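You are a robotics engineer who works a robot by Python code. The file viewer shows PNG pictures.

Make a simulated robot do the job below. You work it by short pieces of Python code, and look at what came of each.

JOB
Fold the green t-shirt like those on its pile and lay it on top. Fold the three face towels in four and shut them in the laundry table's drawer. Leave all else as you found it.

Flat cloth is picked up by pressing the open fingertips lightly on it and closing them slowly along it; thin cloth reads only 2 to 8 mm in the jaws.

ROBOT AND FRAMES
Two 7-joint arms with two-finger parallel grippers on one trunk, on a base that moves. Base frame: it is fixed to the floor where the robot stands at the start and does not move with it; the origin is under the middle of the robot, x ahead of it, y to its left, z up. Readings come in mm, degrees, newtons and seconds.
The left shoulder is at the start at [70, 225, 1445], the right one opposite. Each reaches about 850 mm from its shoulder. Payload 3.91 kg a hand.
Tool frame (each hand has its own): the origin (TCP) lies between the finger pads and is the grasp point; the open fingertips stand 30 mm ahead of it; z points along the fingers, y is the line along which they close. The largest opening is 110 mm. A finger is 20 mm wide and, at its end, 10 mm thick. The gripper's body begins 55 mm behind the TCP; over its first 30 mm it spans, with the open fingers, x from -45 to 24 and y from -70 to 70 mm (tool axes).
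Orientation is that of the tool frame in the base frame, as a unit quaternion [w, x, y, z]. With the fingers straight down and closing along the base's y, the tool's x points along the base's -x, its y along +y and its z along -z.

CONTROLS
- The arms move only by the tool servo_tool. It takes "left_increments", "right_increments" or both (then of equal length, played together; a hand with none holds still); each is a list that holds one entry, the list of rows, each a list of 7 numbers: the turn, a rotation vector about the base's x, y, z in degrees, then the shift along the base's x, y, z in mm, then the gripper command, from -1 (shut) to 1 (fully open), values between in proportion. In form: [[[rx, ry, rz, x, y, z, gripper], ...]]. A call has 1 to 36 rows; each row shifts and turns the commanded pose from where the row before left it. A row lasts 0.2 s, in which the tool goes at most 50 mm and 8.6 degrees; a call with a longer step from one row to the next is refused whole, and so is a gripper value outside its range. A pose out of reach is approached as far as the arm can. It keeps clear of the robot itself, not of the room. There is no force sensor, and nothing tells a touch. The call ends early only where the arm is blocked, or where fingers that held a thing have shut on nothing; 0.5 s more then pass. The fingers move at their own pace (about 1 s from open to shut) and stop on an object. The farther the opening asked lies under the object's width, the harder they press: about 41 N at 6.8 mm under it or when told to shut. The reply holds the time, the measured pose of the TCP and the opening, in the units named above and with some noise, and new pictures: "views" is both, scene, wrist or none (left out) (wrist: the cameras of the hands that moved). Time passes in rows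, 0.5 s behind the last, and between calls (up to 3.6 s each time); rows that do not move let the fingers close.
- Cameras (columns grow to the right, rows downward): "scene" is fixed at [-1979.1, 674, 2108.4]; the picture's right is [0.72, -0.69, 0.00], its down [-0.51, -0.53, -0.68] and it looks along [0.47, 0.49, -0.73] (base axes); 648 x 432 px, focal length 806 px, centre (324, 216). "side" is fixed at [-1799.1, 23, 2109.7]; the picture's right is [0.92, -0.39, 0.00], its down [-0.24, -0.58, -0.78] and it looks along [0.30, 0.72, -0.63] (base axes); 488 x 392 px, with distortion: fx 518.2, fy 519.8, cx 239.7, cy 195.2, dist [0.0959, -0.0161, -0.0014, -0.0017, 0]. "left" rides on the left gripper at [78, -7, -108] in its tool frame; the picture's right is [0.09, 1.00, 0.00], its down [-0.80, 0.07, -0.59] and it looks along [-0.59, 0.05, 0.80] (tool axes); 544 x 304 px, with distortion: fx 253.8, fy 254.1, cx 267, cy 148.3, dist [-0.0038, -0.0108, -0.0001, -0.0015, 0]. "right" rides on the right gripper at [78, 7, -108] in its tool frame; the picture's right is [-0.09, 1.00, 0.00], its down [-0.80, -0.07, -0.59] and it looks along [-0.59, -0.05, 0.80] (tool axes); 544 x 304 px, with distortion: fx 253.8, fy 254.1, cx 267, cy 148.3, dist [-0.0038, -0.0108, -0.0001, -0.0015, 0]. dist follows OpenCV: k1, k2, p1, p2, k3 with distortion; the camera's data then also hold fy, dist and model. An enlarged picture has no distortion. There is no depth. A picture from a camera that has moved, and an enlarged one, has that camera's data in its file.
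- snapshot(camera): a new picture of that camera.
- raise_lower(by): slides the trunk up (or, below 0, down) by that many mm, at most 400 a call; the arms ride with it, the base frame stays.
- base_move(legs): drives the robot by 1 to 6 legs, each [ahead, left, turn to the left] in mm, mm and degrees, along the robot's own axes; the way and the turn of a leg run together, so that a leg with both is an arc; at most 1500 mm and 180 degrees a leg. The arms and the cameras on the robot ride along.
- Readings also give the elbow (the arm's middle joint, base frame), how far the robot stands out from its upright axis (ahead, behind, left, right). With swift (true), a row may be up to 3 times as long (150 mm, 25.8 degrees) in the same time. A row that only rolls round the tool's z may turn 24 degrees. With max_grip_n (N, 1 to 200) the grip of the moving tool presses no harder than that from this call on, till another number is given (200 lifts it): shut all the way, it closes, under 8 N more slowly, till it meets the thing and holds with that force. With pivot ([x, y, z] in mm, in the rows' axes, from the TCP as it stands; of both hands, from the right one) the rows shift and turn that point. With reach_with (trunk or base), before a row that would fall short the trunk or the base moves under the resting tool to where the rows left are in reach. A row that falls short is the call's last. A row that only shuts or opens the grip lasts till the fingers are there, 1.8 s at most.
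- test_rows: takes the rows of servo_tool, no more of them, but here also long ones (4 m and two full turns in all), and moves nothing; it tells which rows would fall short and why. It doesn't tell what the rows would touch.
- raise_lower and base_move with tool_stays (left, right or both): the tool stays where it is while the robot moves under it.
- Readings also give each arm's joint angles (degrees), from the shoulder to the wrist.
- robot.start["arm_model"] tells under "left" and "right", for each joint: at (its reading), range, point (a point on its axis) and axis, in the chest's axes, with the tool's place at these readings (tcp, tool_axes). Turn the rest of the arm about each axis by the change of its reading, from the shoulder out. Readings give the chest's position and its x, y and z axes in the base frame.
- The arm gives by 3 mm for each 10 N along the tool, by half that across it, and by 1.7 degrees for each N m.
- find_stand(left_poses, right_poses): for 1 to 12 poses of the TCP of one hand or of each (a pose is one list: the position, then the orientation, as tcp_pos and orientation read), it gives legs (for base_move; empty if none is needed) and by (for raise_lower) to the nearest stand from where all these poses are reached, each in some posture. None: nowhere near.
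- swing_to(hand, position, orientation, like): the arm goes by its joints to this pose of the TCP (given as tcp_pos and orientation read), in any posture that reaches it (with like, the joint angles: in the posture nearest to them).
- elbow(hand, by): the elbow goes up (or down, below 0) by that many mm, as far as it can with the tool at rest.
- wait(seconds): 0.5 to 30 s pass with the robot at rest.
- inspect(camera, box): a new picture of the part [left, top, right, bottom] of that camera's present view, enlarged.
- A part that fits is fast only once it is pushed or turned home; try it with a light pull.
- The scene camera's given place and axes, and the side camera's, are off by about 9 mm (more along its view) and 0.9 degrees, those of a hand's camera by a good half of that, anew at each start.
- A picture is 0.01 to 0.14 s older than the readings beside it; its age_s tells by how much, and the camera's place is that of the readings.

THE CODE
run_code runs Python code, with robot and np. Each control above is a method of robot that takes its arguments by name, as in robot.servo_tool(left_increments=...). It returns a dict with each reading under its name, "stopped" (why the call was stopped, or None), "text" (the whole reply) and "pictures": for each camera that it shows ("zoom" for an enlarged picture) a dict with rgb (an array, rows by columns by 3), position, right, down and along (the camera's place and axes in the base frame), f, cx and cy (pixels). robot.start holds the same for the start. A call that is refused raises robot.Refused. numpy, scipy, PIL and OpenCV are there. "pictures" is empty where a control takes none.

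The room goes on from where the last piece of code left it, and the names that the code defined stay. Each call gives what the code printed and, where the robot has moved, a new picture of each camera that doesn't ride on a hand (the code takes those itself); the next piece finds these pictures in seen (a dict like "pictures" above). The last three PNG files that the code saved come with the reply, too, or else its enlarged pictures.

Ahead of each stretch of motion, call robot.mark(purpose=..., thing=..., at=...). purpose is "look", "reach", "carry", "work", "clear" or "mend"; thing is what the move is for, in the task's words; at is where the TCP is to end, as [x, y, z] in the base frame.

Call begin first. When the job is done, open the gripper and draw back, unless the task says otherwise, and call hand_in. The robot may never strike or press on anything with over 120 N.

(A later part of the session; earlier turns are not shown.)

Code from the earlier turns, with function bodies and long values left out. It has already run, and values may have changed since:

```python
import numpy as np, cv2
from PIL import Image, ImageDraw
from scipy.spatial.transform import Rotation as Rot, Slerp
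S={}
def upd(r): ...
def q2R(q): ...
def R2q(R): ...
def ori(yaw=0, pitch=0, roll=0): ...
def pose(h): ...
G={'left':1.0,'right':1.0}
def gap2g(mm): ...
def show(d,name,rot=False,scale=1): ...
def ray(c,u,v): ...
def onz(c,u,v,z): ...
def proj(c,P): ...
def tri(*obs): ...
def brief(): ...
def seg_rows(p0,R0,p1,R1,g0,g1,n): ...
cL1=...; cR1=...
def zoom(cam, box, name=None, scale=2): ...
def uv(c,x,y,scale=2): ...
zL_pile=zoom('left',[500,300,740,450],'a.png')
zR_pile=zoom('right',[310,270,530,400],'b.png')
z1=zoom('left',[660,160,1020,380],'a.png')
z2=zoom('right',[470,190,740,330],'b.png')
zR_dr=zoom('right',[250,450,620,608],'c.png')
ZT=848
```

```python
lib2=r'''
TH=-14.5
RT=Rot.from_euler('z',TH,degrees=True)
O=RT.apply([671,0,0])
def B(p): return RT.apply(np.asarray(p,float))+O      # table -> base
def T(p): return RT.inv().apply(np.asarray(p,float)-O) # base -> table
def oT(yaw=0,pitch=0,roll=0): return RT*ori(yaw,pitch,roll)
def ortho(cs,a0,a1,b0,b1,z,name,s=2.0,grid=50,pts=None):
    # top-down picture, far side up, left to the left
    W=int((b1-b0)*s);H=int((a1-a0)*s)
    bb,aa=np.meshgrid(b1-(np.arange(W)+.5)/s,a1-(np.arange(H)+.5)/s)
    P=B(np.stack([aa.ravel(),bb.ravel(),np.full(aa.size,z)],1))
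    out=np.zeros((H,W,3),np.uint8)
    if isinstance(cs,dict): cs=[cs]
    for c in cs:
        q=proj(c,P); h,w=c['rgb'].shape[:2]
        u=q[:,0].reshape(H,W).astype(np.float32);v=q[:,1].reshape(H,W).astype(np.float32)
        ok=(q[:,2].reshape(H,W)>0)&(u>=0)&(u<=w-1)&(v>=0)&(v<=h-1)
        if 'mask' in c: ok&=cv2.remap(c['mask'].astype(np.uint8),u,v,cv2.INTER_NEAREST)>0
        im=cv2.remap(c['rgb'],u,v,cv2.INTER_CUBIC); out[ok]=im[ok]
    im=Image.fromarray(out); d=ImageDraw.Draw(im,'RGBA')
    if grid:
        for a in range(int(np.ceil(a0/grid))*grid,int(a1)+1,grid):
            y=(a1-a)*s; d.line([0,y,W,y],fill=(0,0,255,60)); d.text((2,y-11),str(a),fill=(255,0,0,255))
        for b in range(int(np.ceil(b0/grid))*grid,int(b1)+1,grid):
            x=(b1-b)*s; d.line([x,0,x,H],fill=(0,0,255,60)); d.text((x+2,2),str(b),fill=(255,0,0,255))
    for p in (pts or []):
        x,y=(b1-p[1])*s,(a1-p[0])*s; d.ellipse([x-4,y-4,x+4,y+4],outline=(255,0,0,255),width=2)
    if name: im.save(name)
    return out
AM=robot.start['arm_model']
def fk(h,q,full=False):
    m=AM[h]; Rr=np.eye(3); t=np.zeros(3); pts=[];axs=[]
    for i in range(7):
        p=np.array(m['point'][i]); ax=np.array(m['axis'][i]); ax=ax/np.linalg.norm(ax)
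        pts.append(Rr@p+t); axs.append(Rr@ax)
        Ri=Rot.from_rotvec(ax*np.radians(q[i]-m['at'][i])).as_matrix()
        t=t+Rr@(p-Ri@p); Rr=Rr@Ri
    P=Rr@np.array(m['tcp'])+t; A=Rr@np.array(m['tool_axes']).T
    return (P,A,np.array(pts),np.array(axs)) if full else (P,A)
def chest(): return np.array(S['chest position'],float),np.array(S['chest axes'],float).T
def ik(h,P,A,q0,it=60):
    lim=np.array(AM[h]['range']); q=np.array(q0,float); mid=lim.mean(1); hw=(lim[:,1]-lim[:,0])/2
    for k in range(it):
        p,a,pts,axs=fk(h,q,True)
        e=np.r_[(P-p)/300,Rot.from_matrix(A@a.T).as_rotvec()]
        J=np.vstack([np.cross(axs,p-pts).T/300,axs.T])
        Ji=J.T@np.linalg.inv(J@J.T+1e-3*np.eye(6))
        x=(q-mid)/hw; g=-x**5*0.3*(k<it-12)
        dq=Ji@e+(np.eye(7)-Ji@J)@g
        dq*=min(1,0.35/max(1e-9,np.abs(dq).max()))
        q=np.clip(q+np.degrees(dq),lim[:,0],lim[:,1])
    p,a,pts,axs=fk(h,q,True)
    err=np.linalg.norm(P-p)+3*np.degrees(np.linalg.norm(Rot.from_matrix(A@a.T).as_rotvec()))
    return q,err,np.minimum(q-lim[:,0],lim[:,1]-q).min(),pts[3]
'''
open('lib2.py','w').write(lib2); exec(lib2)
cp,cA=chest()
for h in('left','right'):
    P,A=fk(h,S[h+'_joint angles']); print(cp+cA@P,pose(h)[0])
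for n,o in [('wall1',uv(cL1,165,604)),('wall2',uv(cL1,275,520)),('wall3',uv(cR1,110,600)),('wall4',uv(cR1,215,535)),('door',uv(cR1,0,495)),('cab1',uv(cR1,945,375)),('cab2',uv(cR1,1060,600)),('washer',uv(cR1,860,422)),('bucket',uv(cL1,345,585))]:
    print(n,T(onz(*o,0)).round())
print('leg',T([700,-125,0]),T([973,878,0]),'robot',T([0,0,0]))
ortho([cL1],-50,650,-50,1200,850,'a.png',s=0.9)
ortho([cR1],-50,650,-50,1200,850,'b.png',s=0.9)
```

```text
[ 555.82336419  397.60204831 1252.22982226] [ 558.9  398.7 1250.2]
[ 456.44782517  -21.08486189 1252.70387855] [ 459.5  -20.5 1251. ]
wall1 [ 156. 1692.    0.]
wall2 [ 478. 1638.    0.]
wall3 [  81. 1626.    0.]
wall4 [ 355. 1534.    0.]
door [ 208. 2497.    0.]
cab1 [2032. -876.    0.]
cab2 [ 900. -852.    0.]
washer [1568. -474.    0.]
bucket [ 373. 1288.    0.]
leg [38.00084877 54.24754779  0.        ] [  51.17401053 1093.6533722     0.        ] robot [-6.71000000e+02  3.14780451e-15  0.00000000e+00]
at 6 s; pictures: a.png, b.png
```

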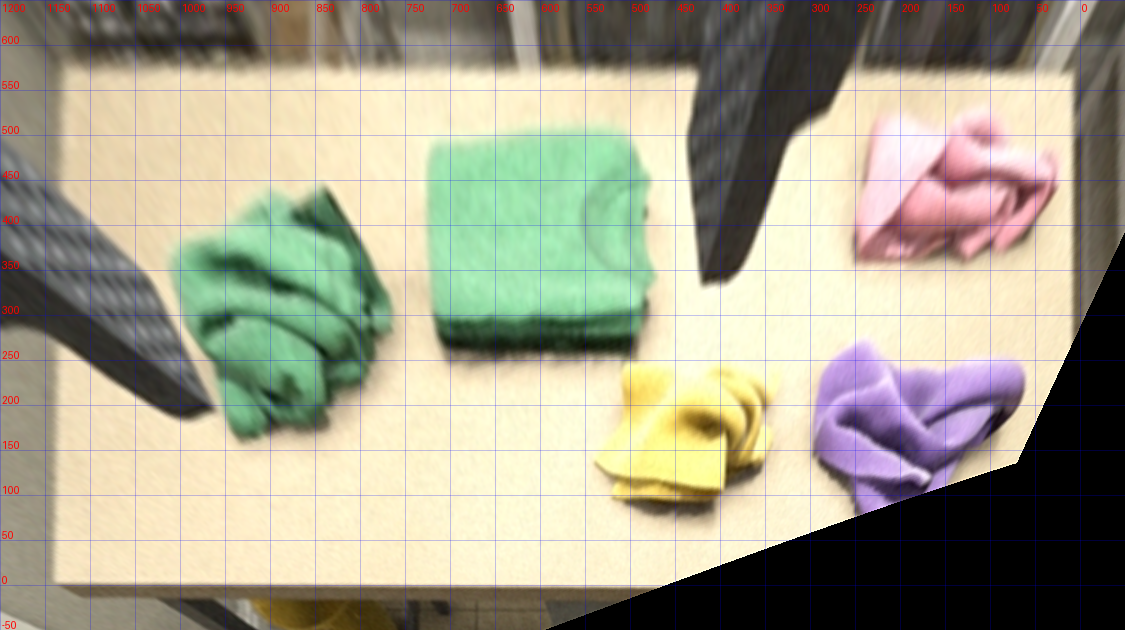

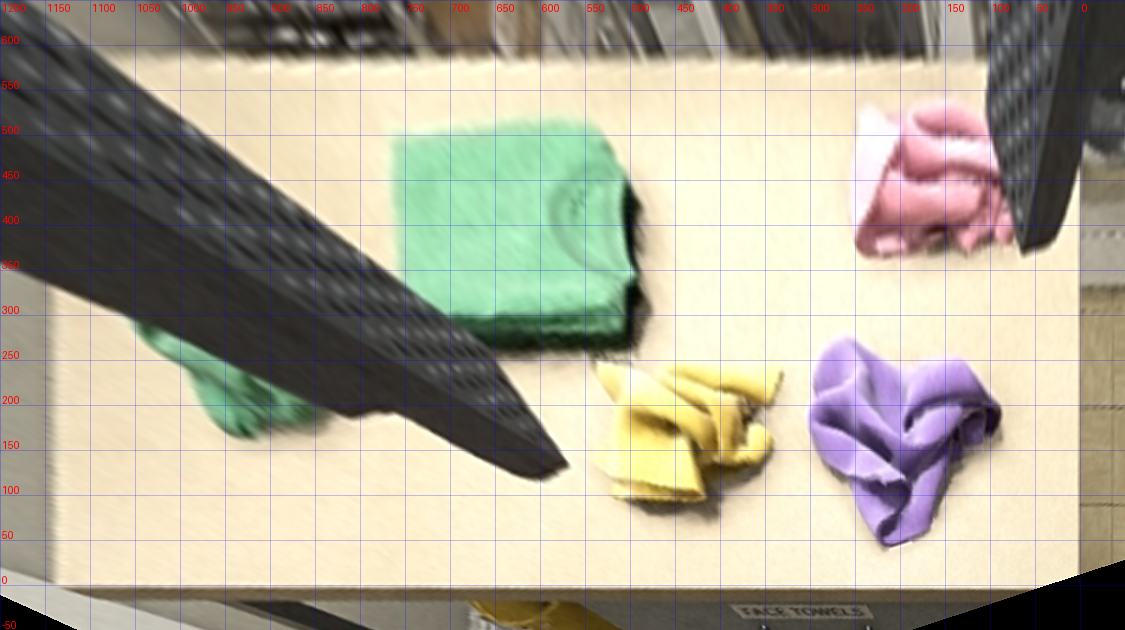

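```python
def leg_to(a,b,head=0):
    x,y,hd=S['robot x, y, heading']
    P=B([a,b,0]); d=Rot.from_euler('z',-hd,degrees=True).apply([P[0]-x,P[1]-y,0])[:2]
    dth=TH+head-hd; th=np.radians(dth)
    if abs(th)>1e-4:
        V=np.array([[np.sin(th),-(1-np.cos(th))],[1-np.cos(th),np.sin(th)]])/th; d=np.linalg.solve(V,d)
    return [float(d[0]),float(d[1]),float(dth)]
def briefT():
    for h in('left','right'):
        p,R=pose(h); R=RT.inv()*R; print(h,T(p).round(1),'z',R.apply([0,0,1]).round(2),'y',R.apply([0,1,0]).round(2),'gap',S[h+'_finger_gap'],'J',S[h+'_joint angles'],'elb',T(S[h+'_elbow']).round())
    x,y,hd=S['robot x, y, heading']
    print('t',S['time'],'base',T([x,y,0])[:2].round(),round(hd-TH,1),'chest z',S['chest position'][2],'stopped',S.get('stopped'))
leg=leg_to(-350,880); print(leg)
robot.mark(purpose='reach',thing='green t-shirt',at=list(map(float,B([110,860,1250]))))
r=upd(robot.base_move(legs=[leg])); print(r['text']); briefT()
cL2=robot.snapshot(camera='left')['pictures']['left']; cR2=robot.snapshot(camera='right')['pictures']['right']
show(cL2,'a.png',True,2); show(cR2,'b.png',True,2)
```

```text
[431.4597456218471, 833.774029332786, -14.5]
time: 11.5
left_tcp_pos: [1178.3, 1024.5, 1250.8]
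left_orientation: [0.24, 0.125, 0.962, -0.029]
left_finger_gap: 110.0
left_joint angles: [27.2, 11.1, 14.3, 104.8, 34.3, -109.7, -47.3]
left_elbow: [825.0, 1003.0, 1193.0]
right_tcp_pos: [976.8, 643.4, 1251.6]
right_orientation: [0.241, 0.038, 0.97, -0.007]
right_finger_gap: 110.0
right_joint angles: [102.6, 24.1, -92.7, 117.3, -83.4, -16.5, 173.0]
right_elbow: [790.0, 375.0, 1506.0]
trunk travel left (down, up): [-940.0, 0.0]
robot x, y, heading: [540.5, 780.3, -14.5]
stands out: [580.0, 260.0, 470.0, 390.0]
chest position: [543.4, 779.0, 1444.7]
chest axes: [[0.9677, -0.252, -0.0038], [0.252, 0.9677, 0.0002], [0.0036, -0.0011, 1.0]]
left [ 213.3 1286.9 1250.8] z [ 0.47  0.   -0.88] y [0. 1. 0.] gap 110.0 J [27.2, 11.1, 14.3, 104.8, 34.3, -109.7, -47.3] elb [-123. 1178. 1193.]
right [ 113.6  867.5 1251.6] z [ 0.46  0.09 -0.88] y [-0.18  0.98  0.  ] gap 110.0 J [102.6, 24.1, -92.7, 117.3, -83.4, -16.5, 173.0] elb [  -0.  561. 1506.]
t 11.5 base [-343.  891.] 0.0 chest z 1444.7 stopped None
at 12 s; pictures: scene, side, a.png, b.png
```

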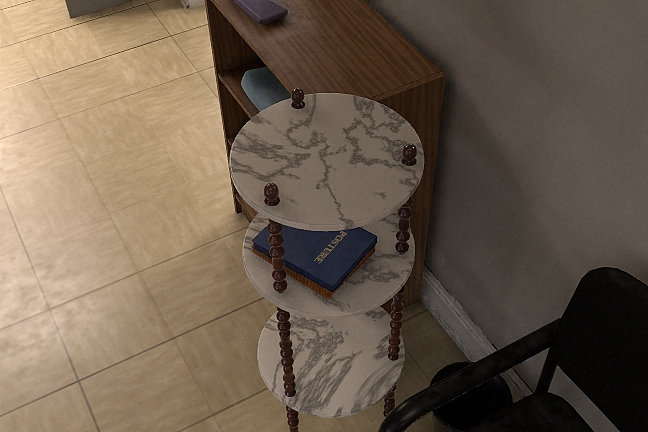

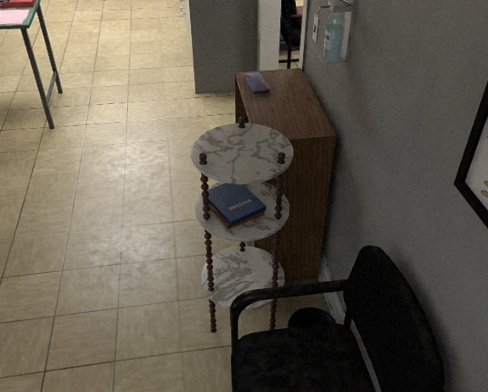

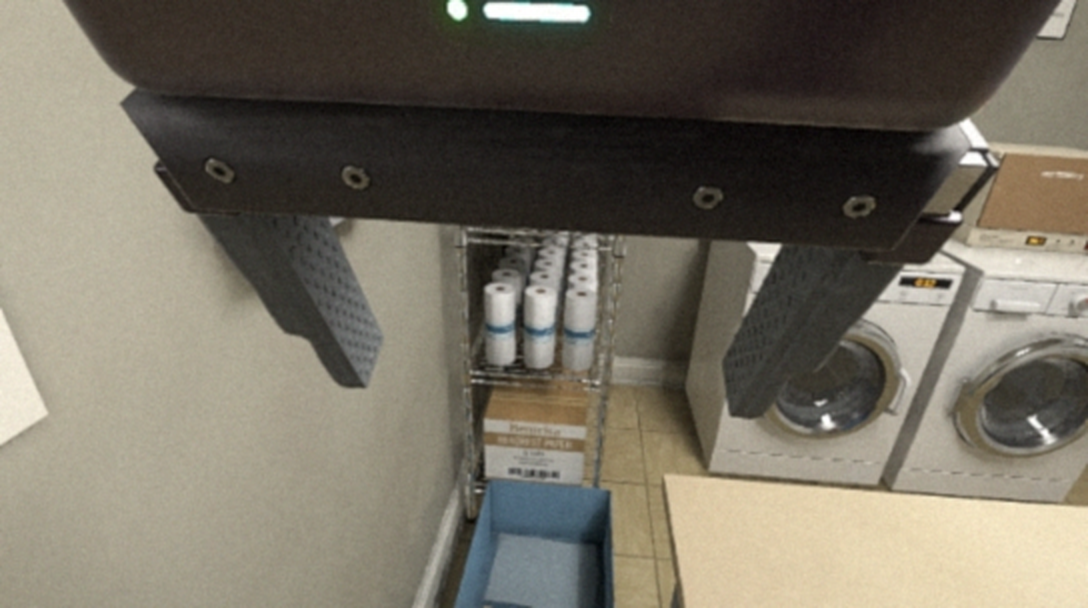

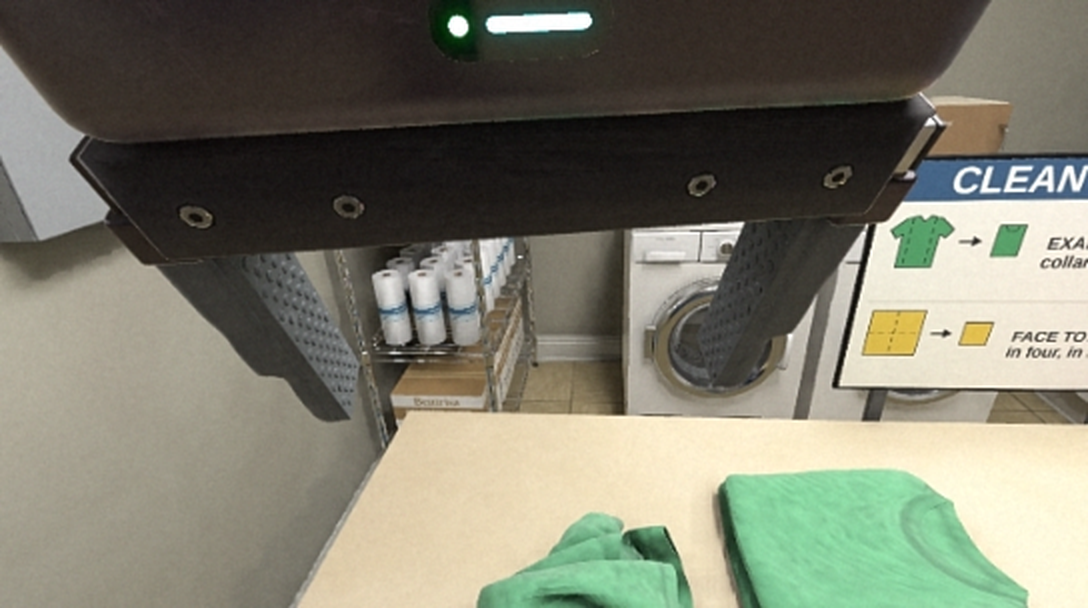

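```python
z=zoom('right',[850,150,1088,300],'a.png')
zp2=zoom('right',[690,420,1050,608],'b.png')
for n,o in [('wall',uv(cL2,462,505)),('wall',uv(cL2,432,600))]: print(n,T(onz(*o,0)).round())
print('BL',T(onz(*uv(cL2,665,476),850)).round(),T(onz(*uv(cR2,408,411),850)).round(), T(tri(uv(cL2,665,476),uv(cR2,408,411))[0]).round(), T(tri(uv(cL2,665,476),uv(cR2,408,411),uv(cL1,414,286))[0]).round())
print('switch',T(tri(uv(cL2,47,413),uv(cL1,114,177))[0]).round())
```

```text
wall [1305. 1621.    0.]
wall [ 971. 1625.    0.]
BL [ 593. 1158.  850.] [ 597. 1155.  850.] [ 599. 1156.  847.] [ 618. 1155.  830.]
switch [ 346. 1643. 1084.]
at 12 s; pictures: a.png, b.png
```

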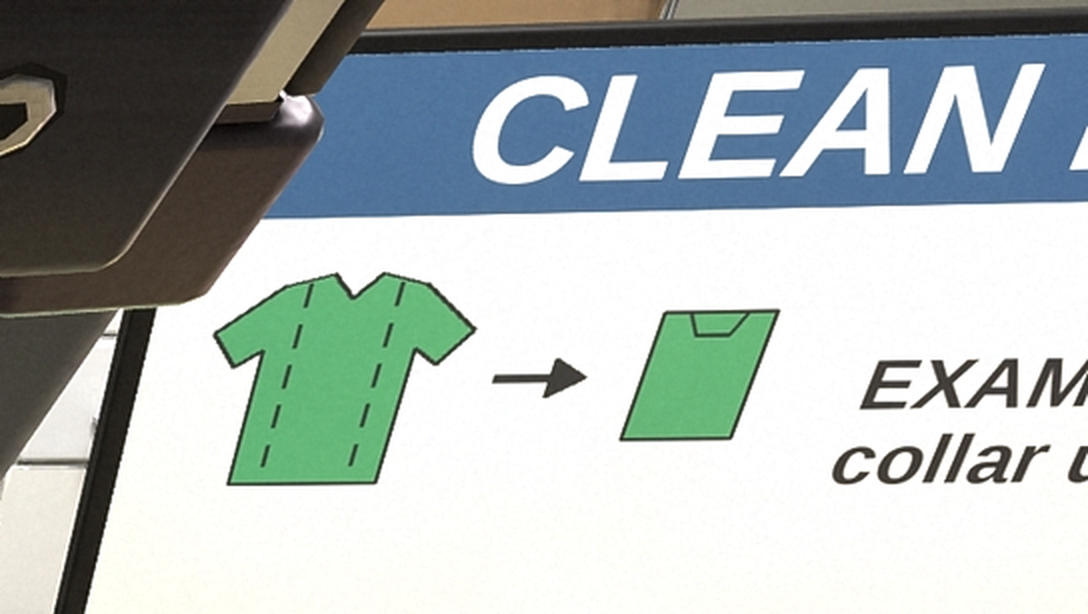

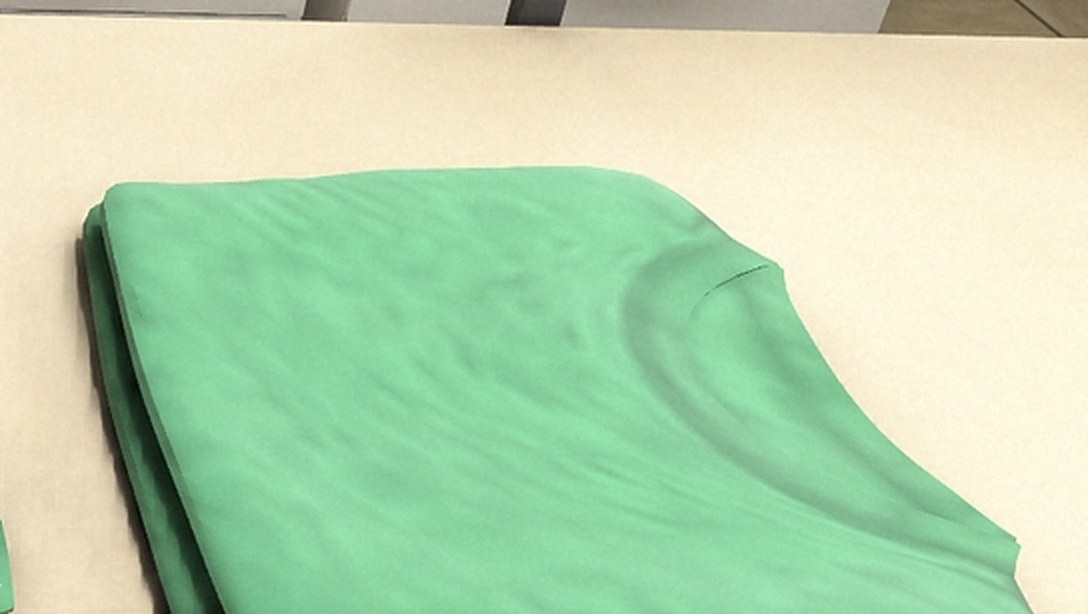

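```python
lib3=r'''
CMD={}
def poseT(h):
    p,R=pose(h); return T(p),R
def plan(L=None,R=None,v=180,w=38,n=None,usecmd=False,ease=True):
    """L,R: lists of waypoints (pT, Rot or None, gap mm or None); equal length if both. v mm/s (scalar or per segment)"""
    W={h:x for h,x in(('left',L),('right',R)) if x}
    K=len(next(iter(W.values())))
    cur={}
    for h in W:
        p,Rq=(CMD[h] if usecmd and h in CMD else poseT(h)); cur[h]=(np.array(p,float),Rq,G[h])
    rows={h:[] for h in W}
    for k in range(K):
        vk=v[k] if isinstance(v,(list,tuple)) else v
        tg={};m=1
        for h in W:
            wp=W[h][k]; wp=tuple(wp)+(None,)*(3-len(wp)); p,Rq,g=wp
            p=cur[h][0] if p is None else np.array(p,float); Rq=cur[h][1] if Rq is None else Rq; g=cur[h][2] if g is None else gap2g(g)
            tg[h]=(p,Rq,g)
            m=max(m,np.linalg.norm(p-cur[h][0])/(vk*0.2),np.degrees((Rq*cur[h][1].inv()).magnitude())/(w*0.2))
        m=int(np.ceil(m-1e-6))
        if n is not None and n[k]: m=n[k]
        for h in W:
            rows[h]+=seg_rows(B(cur[h][0]),cur[h][1],B(tg[h][0]),tg[h][1],cur[h][2],tg[h][2],m); cur[h]=tg[h]
    return rows,cur
def seg_rows(p0,R0,p1,R1,g0,g1,n):
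    dr=(R1*R0.inv()).as_rotvec(degrees=True)/n; dp=(np.array(p1)-p0)/n
    return [[*map(float,dr),*map(float,dp),float(np.clip(g0+(g1-g0)*(i+1)/n,-1,1))] for i in range(n)]
def test(L=None,R=None,**kw):
    rows,cur=plan(L,R,**kw)
    N=len(next(iter(rows.values())))
    if N>36:
        kw2=dict(kw); kw2.update(v=np.array(kw.get('v',180)).max()*N/30,w=kw.get('w',38)*N/30,n=None); rows,cur=plan(L,R,**kw2)
    t=robot.test_rows(**{h+'_increments':[x] for h,x in rows.items()})['text']
    return N,t
def go(L=None,R=None,check=True,quiet=False,opts=None,**kw):
    if check:
        N,t=test(L,R,**kw)
        if 'every row is in reach' not in t:
            print('NOT RUN',N,t); raise RuntimeError('out of reach')
    rows,cur=plan(L,R,**kw); N=len(next(iter(rows.values())))
    for i in range(0,N,36):
        r=upd(robot.servo_tool(**{h+'_increments':[x[i:i+36]] for h,x in rows.items()},**(opts or {})))
        for h in rows: G[h]=rows[h][min(i+35,N-1)][6]
        if r['stopped']:
            print('STOPPED',r['text']); CMD.clear(); raise RuntimeError('stopped')
    for h in rows: CMD[h]=(cur[h][0],cur[h][1])
    if not quiet: briefT()
    return r
def mark(purpose,thing,pT): robot.mark(purpose=purpose,thing=thing,at=[round(float(x),1) for x in B(pT)])
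def snap(c,name=None):
    p=robot.snapshot(camera=c)['pictures'][c]; p['hand']=c; p['tool']=pose(c)
    if name: show(p,name,True,2)
    return p
def bestq(h,pT,Rq,seeds=None,dz=0):
    cp,cA=chest(); cp=cp+[0,0,dz]; P=cA.T@(B(pT)-cp); A=cA.T@Rq.as_matrix(); out=[]
    sg=1 if h=='left' else -1
    for q0 in (seeds or [S[h+'_joint angles'],[10,15,sg*15,90,0,-80,0],[60,40,sg*60,100,sg*50,-50,-sg*90],[100,24,sg*92,117,sg*80,-16,-sg*160]]):
        q,e,mg,el=ik(h,P,A,q0); out.append((q.round().tolist(),round(float(e),1),round(float(mg)),T(cp+cA@el).round().tolist()))
    return out
'''
open('lib3.py','w').write(lib3); exec(lib3)
Lw=[([100,1030,1100],oT(-15,8),110)]; Rw=[([100,760,1100],oT(15,8),110)]
print(test(Lw,Rw))
for h,w_ in(('left',Lw),('right',Rw)):
    for o in bestq(h,*w_[0][:2]): print(h,o)
```

```text
(9, "left hand would fall short: row 1, 2, 3, 4, 5, 6, 7, 8, 9 (row 1: the arm would meet the robot's body; short by 32.0 mm and 3.0 degrees; another posture of the arm reaches the last pose; with reach_with the robot looks for a place from which the rows are in reach)")
left ([4.0, 7.0, -20.0, 115.0, 21.0, -109.0, -13.0], 0.0, 6, [-236.0, 1142.0, 1148.0])
left ([3.0, 5.0, -18.0, 115.0, 16.0, -109.0, -11.0], 0.0, 6, [-240.0, 1134.0, 1147.0])
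left ([-66.0, 146.0, 62.0, 135.0, 84.0, -115.0, -6.0], 542.7, 0, [-33.0, 1267.0, 1541.0])
left ([131.0, -23.0, 147.0, 123.0, 35.0, -1.0, -166.0], 265.2, 0, [-49.0, 1007.0, 1614.0])
right ([88.0, 39.0, -104.0, 109.0, -72.0, -13.0, 143.0], 0.0, 12, [-30.0, 490.0, 1431.0])
right ([4.0, 5.0, -21.0, 115.0, 16.0, -109.0, -9.0], 0.0, 6, [-236.0, 645.0, 1147.0])
right ([88.0, 39.0, -104.0, 109.0, -72.0, -13.0, 143.0], 0.0, 12, [-30.0, 490.0, 1431.0])
right ([88.0, 39.0, -104.0, 109.0, -72.0, -13.0, 143.0], 0.0, 12, [-30.0, 490.0, 1431.0])
at 12 s; pictures: scene, side
```

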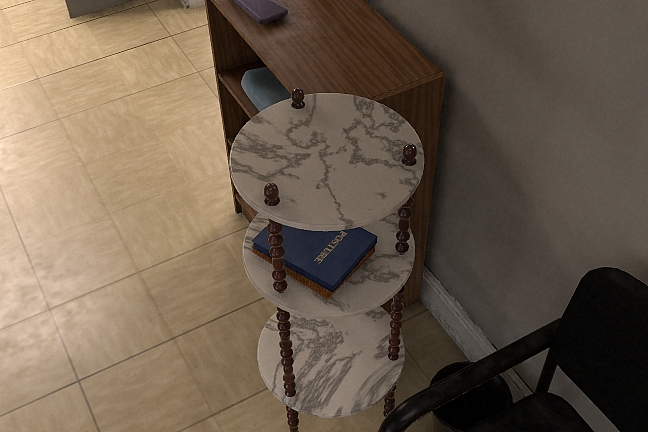

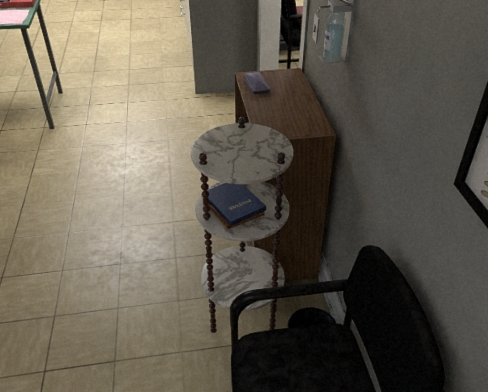

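```python
Lw=[([240,1070,1130],oT(-90,0),110)]; Rw=[([240,710,1130],oT(90,0),110)]
print(test(Lw,Rw))
for h,w_ in(('left',Lw),('right',Rw)):
    for o in bestq(h,*w_[0][:2]): print(h,o)
print(test([([230,1200,1200],oT(-50,15),110)]+Lw,[([180,780,1190],oT(50,12),110)]+Rw))
```

```text
(13, 'every row is in reach')
left ([32.0, -1.0, -7.0, 81.0, 6.0, -113.0, -89.0], 0.0, 2, [-98.0, 1105.0, 1201.0])
left ([32.0, -2.0, -5.0, 81.0, 1.0, -113.0, -86.0], 0.0, 2, [-99.0, 1100.0, 1201.0])
left ([32.0, -1.0, -8.0, 81.0, 9.0, -113.0, -91.0], 0.0, 2, [-98.0, 1107.0, 1201.0])
left ([44.0, 11.0, -38.0, 69.0, 71.0, -115.0, -134.0], 62.3, 0, [-55.0, 1161.0, 1244.0])
right ([98.0, 24.0, -115.0, 68.0, -72.0, 14.0, 45.0], 0.0, 12, [6.0, 560.0, 1473.0])
right ([32.0, -2.0, -5.0, 80.0, 1.0, -113.0, -86.0], 0.0, 2, [-99.0, 679.0, 1201.0])
right ([98.0, 24.0, -115.0, 68.0, -72.0, 14.0, 45.0], 0.0, 12, [6.0, 560.0, 1473.0])
right ([98.0, 24.0, -115.0, 68.0, -72.0, 14.0, 45.0], 0.0, 12, [6.0, 560.0, 1473.0])
(13, 'left hand would fall short: row 6, 7 (row 6: joint 6 at its end (1 is at the shoulder); short by 6.0 mm and 4.0 degrees; another posture of the arm reaches the last pose; with reach_with the robot looks for a place from which the rows are in reach)')
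at 12 s; pictures: scene, side
```

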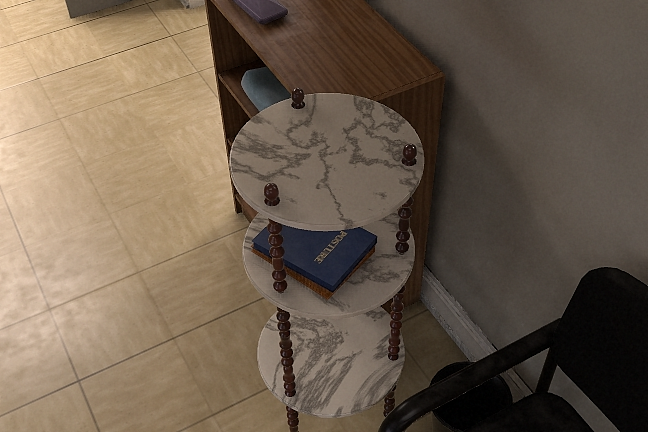

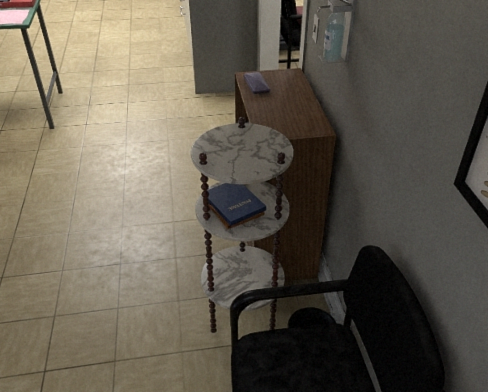

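```python
Lw=[([240,1075,1110],oT(-90,0),110)]; Rw=[([240,705,1110],oT(90,0),110)]
mark('reach','green t-shirt',Lw[0][0])
go(Lw,Rw)
cL3=snap('left','a.png'); cR3=snap('right','b.png')
```

```text
left [ 241.  1076.2 1110.3] z [-0. -0. -1.] y [ 1.  0. -0.] gap 110.0 J [30.0, -1.9, -4.2, 80.6, 1.4, -110.5, -86.5] elb [-108. 1104. 1195.]
right [ 241.6  707.  1108.5] z [ 0.  0. -1.] y [-1.  0. -0.] gap 110.0 J [96.7, 24.1, -117.3, 69.2, -68.5, 14.1, 46.2] elb [   5.  559. 1469.]
t 15.3 base [-343.  891.] 0.0 chest z 1444.7 stopped None
at 15 s; pictures: scene, side, a.png, b.png
```

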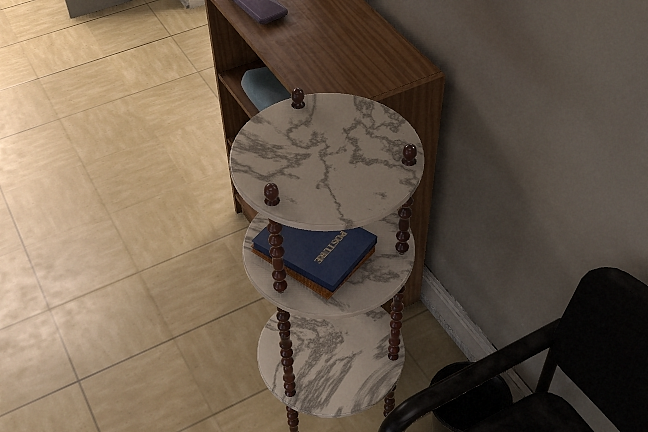

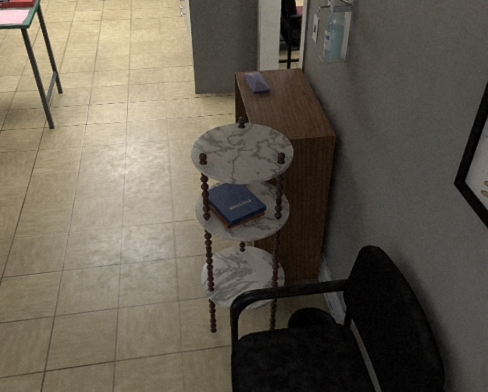

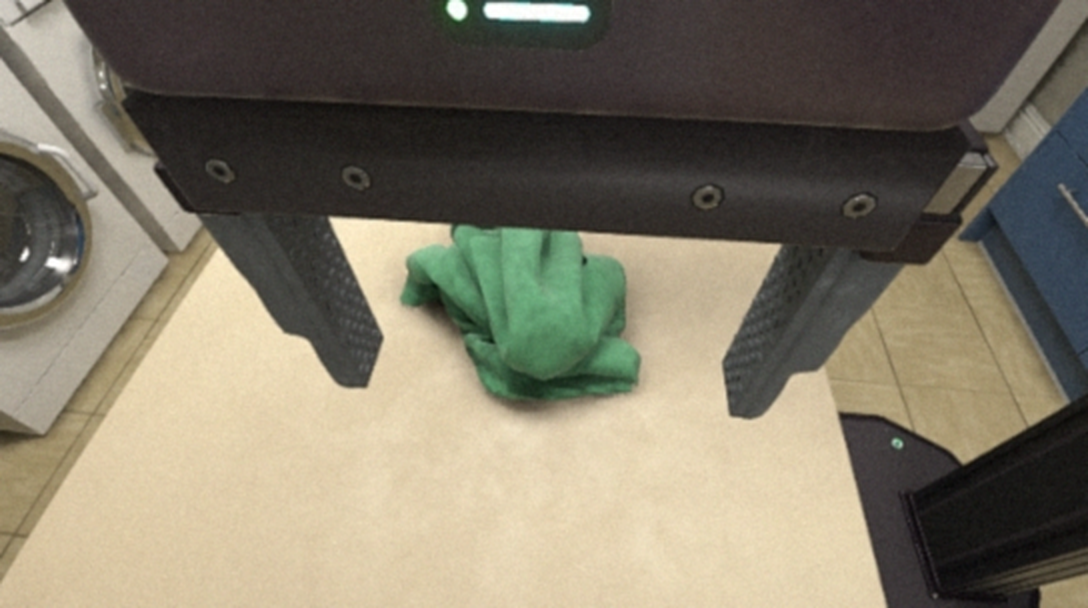

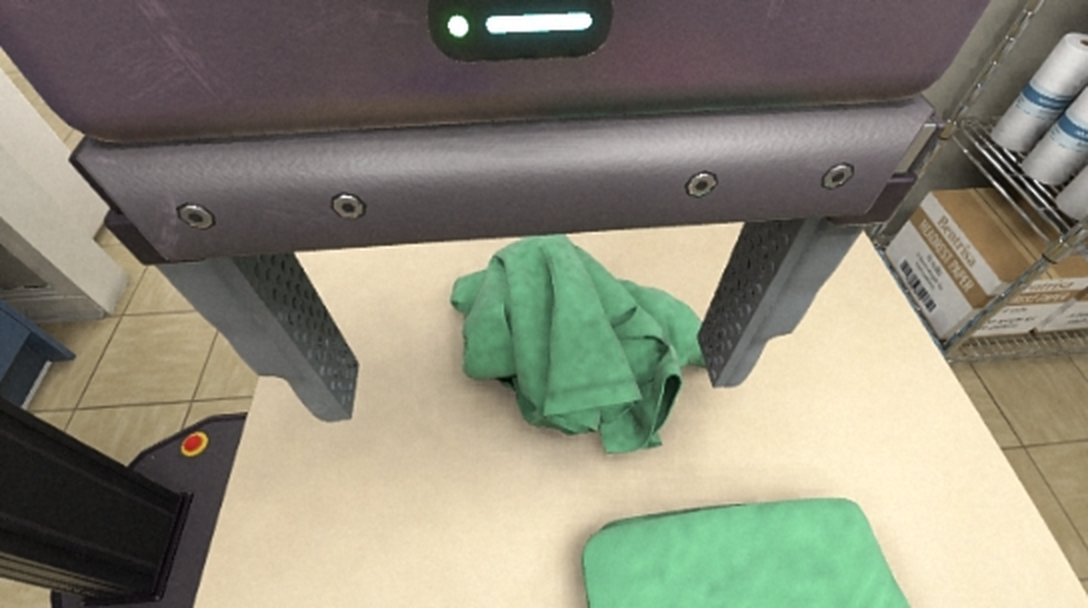

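```python
zR3=zoom('right',[430,220,730,470],'a.png')
zL3=zoom('left',[380,210,680,420],'b.png')
zR3b=zoom('right',[520,330,720,460],'c.png')
print(zR3['rgb'].shape)
for n,o in [('col',uv(cL3,912,492)),('col',uv(cL3,935,592)),('col',uv(cR3,185,492)),('col',uv(cR3,160,592))]: print(n,T(onz(*o,250)).round())
```

```text
(307, 544, 3)
col [-414.  807.  250.]
col [-400.  976.  250.]
col [-426.  983.  250.]
col [-414.  813.  250.]
at 15 s; pictures: a.png, b.png, c.png
```

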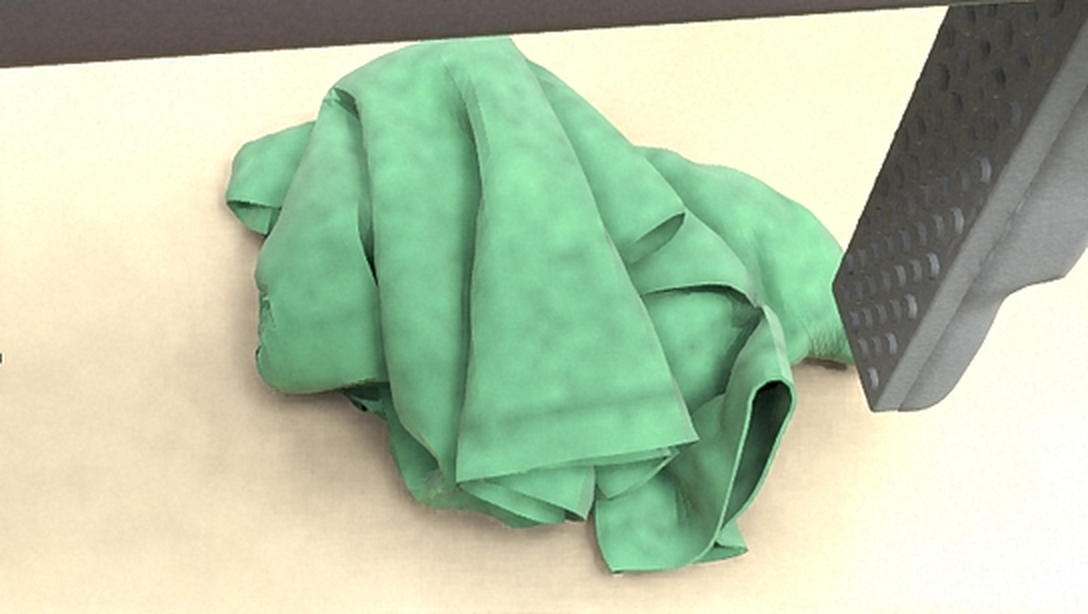

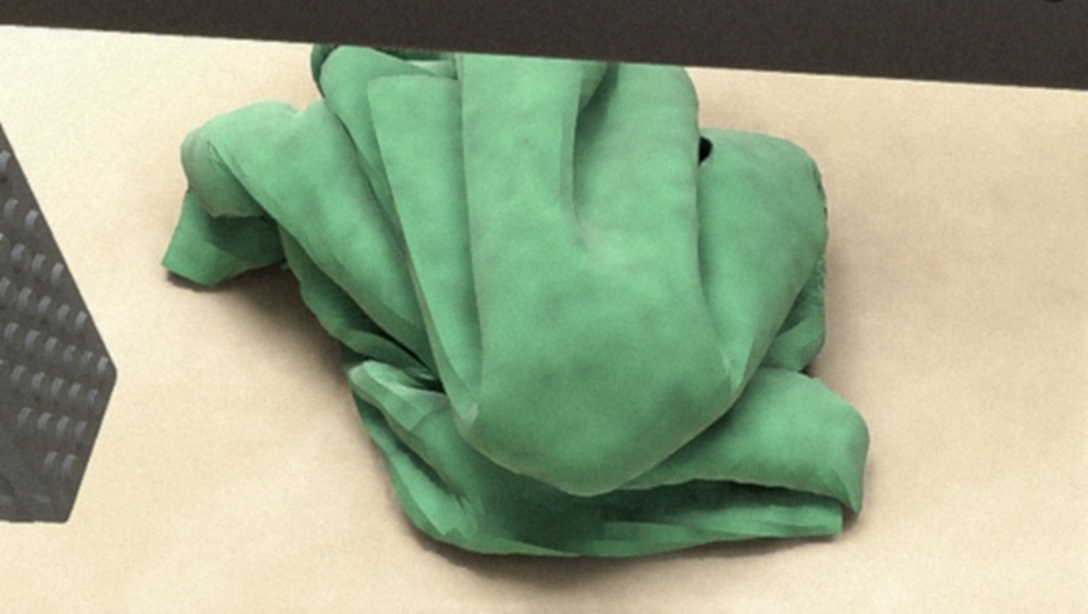

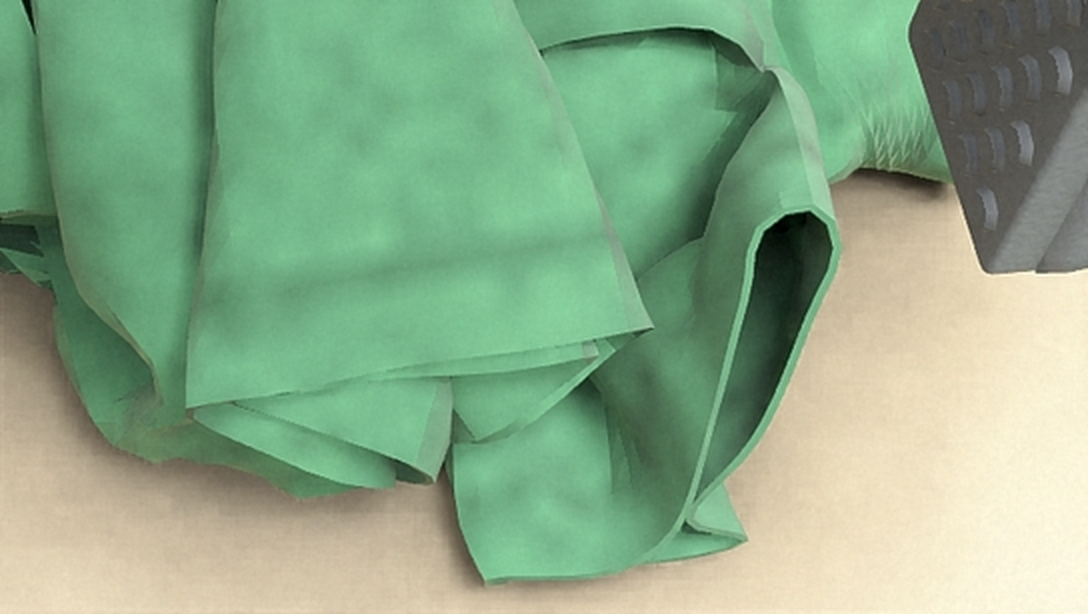

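```python
zL3a=zoom('left',[380,235,520,330],'a.png')
zL3b=zoom('left',[500,315,670,415],'b.png')
zR3c=zoom('right',[430,255,560,345],'c.png')
```

```text
at 15 s; pictures: a.png, b.png, c.png
```

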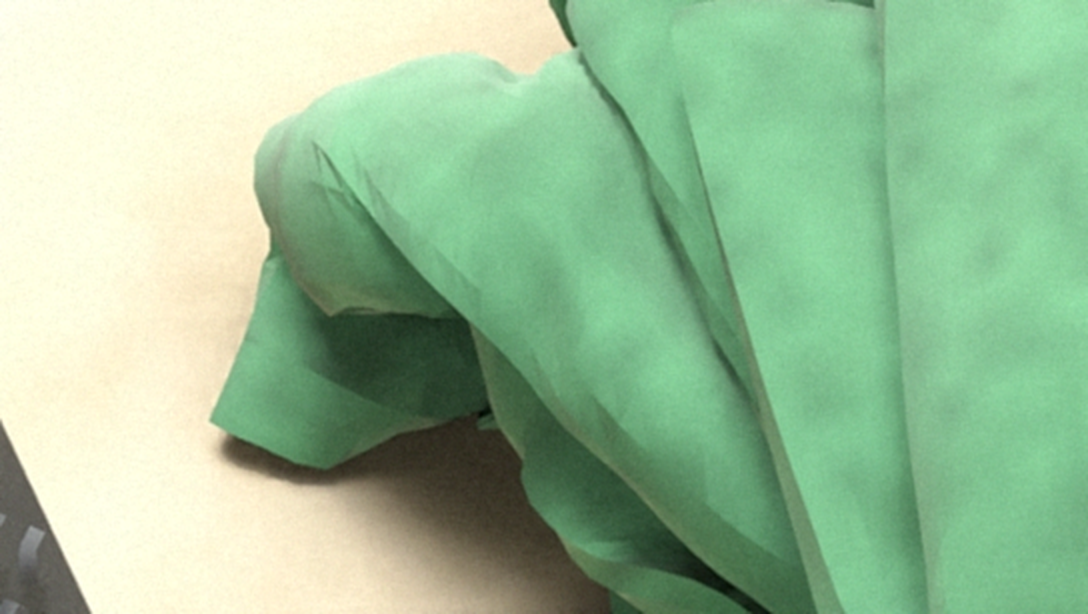

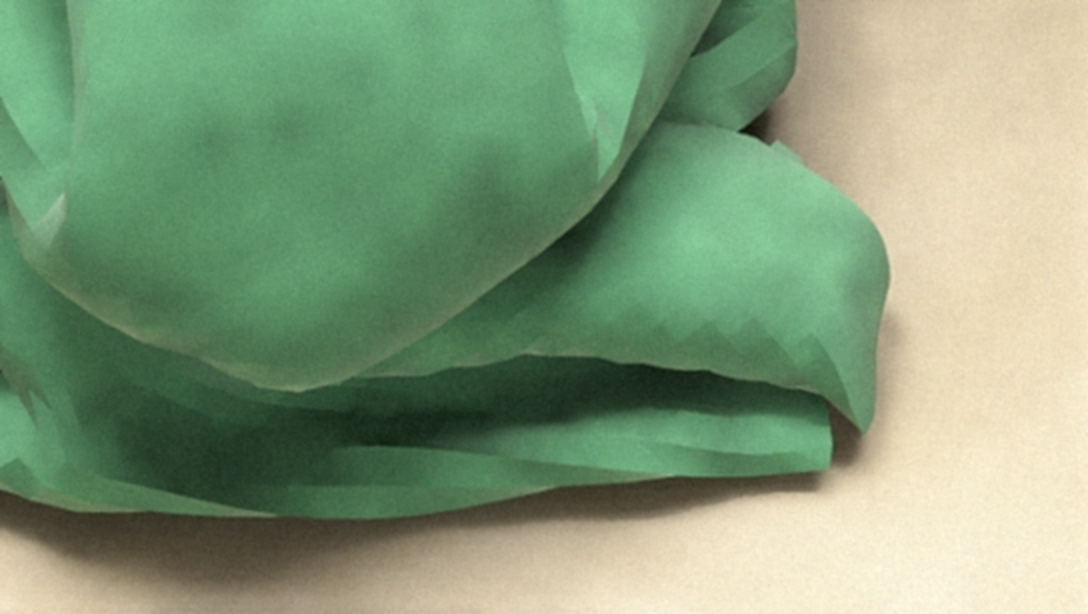

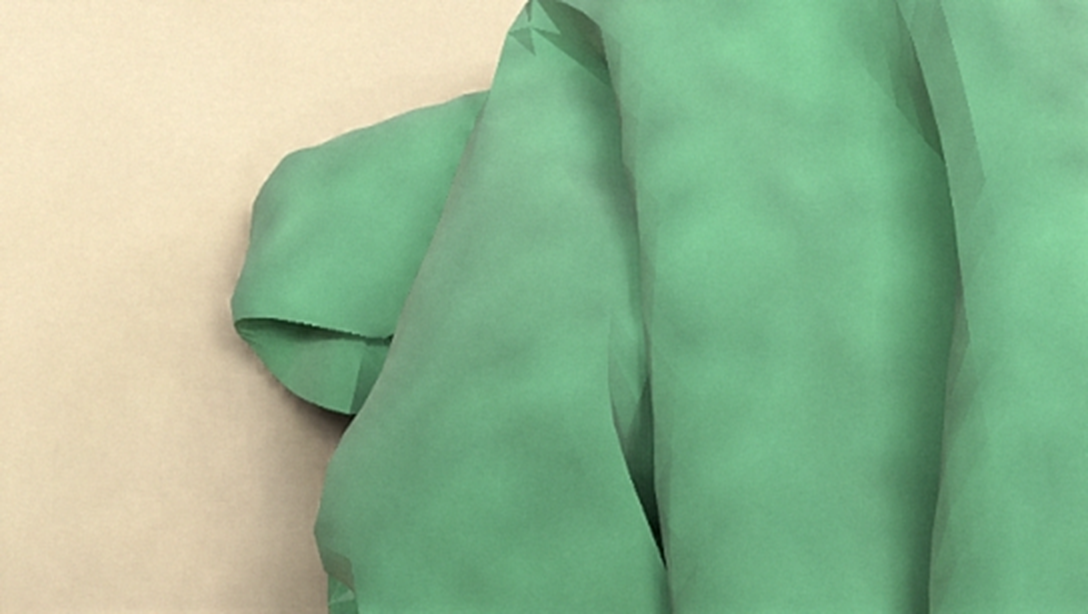

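```python
for n,o in [('L',uv(cL3,840,412)),('L',uv(cL3,888,416)),('L',uv(cL3,960,462)),('L',uv(cL3,1040,592)),('R',uv(cR3,245,412)),('R',uv(cR3,205,420)),('R',uv(cR3,128,465)),('R',uv(cR3,50,595))]: print(n,(T(onz(*o,250))-[-343,891,0]).round())
for n,o in [('L',uv(cL3,838,405)),('L',uv(cL3,886,606)),('R',uv(cR3,257,380)),('R',uv(cR3,196,606)),('Lb',uv(cL3,215,255)),('Lb',uv(cL3,0,580)),('Rb',uv(cR3,880,250)),('Rb',uv(cR3,1085,590))]: print(n,(T(onz(*o,850))).round())
print('pleat pt',[ (T(x[0]).round(),x[1]) for x in [tri(uv(zR3,685,212),uv(zL3,368,85))]])
ortho([zR3],130,500,740,1060,880,'a.png',s=2.4)
ortho([zL3],130,500,740,1060,860,'b.png',s=2.4)
print('near stub tip',T(onz(*uv(zL3b,868,432),853)).round(),T(onz(*uv(zL3b,830,468),853)).round(),'far',T(onz(*uv(zL3a,210,422),855)).round())
```

```text
L [  25. -240.  250.]
L [ -71. -239.  250.]
L [-184. -151.  250.]
L [-240.   73.  250.]
R [-13. 250. 250.]
R [-91. 239. 250.]
R [-214.  154.  250.]
R [-263.  -71.  250.]
L [ 25. 957. 850.]
L [  27. 1097.  850.]
R [ 13. 852. 850.]
R [ 15. 689. 850.]
Lb [596. 847. 850.]
Lb [ 605. 1138.  850.]
Rb [590. 947. 850.]
Rb [584. 645. 850.]
pleat pt [(array([326., 859., 908.]), [5.9, 5.9])]
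near stub tip [184. 955. 853.] [189. 961. 853.] far [399. 888. 855.]
at 15 s; pictures: a.png, b.png
```

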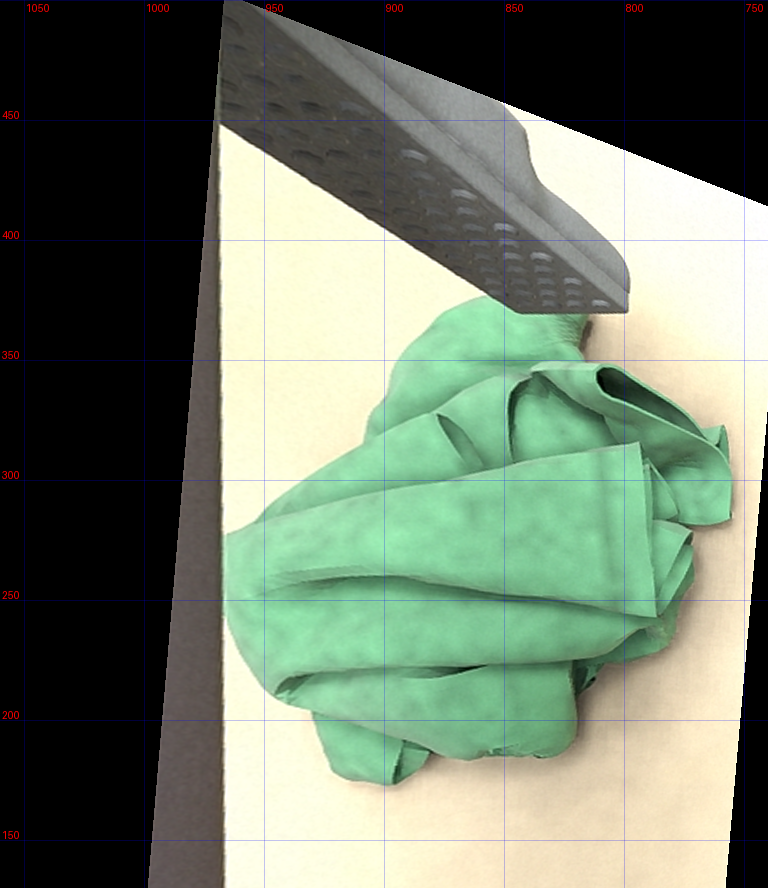

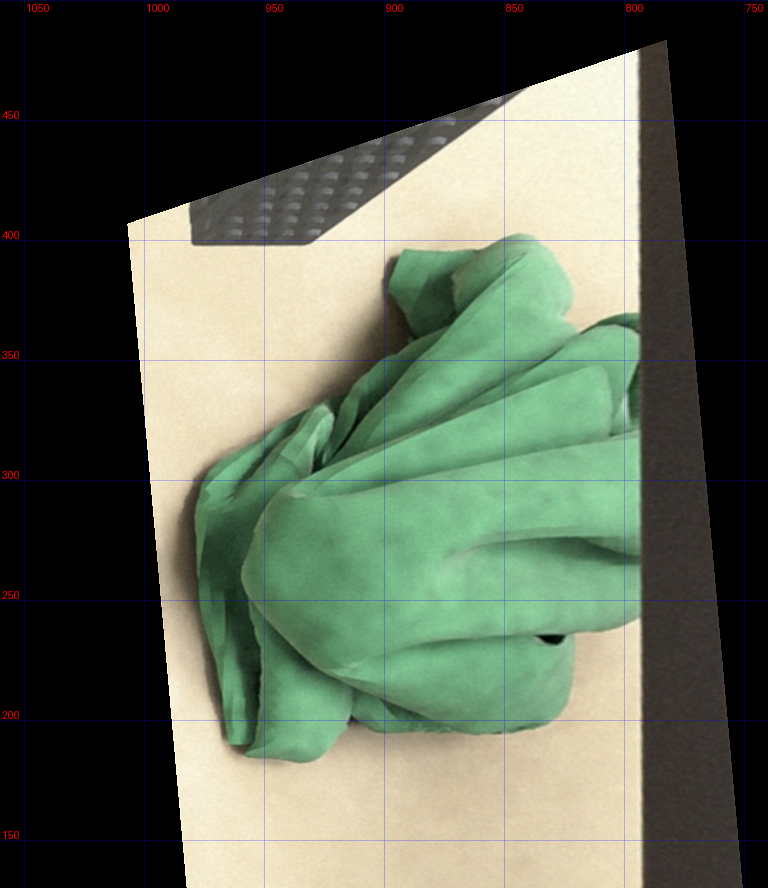

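```python
fL1=zoom('left',[290,320,430,400]); fL2=zoom('left',[680,345,820,425])
fR1=zoom('right',[270,350,410,430]); fR2=zoom('right',[660,315,800,395])
def two(a,b,name):
    im=np.vstack([np.hstack([x['rgb'][::-1,::-1] for x in a]),np.hstack([x['rgb'][::-1,::-1] for x in b])]); Image.fromarray(im).save(name)
for c,h in((fL1,'left'),(fL2,'left'),(fR1,'right'),(fR2,'right')):
    p,R=pose(h)
    for sx in(-10,10):
        for sy in(-55,55):
            q=proj(c,p+R.apply([sx,sy,30]))
            if 0<q[0]<544: print(h,sx,sy,(543-q[0]).round(1),(306-q[1]).round(1))
two([fL1,fL2],[fR1,fR2],'a.png')
```

```text
left -10 55 392.3 49.4
left 10 55 322.9 257.5
left -10 -55 200.3 52.2
left 10 -55 231.7 276.4
right -10 55 414.1 41.2
right 10 55 382.7 267.0
right -10 -55 229.3 74.2
right 10 -55 300.8 284.7
at 15 s; pictures: a.png
```

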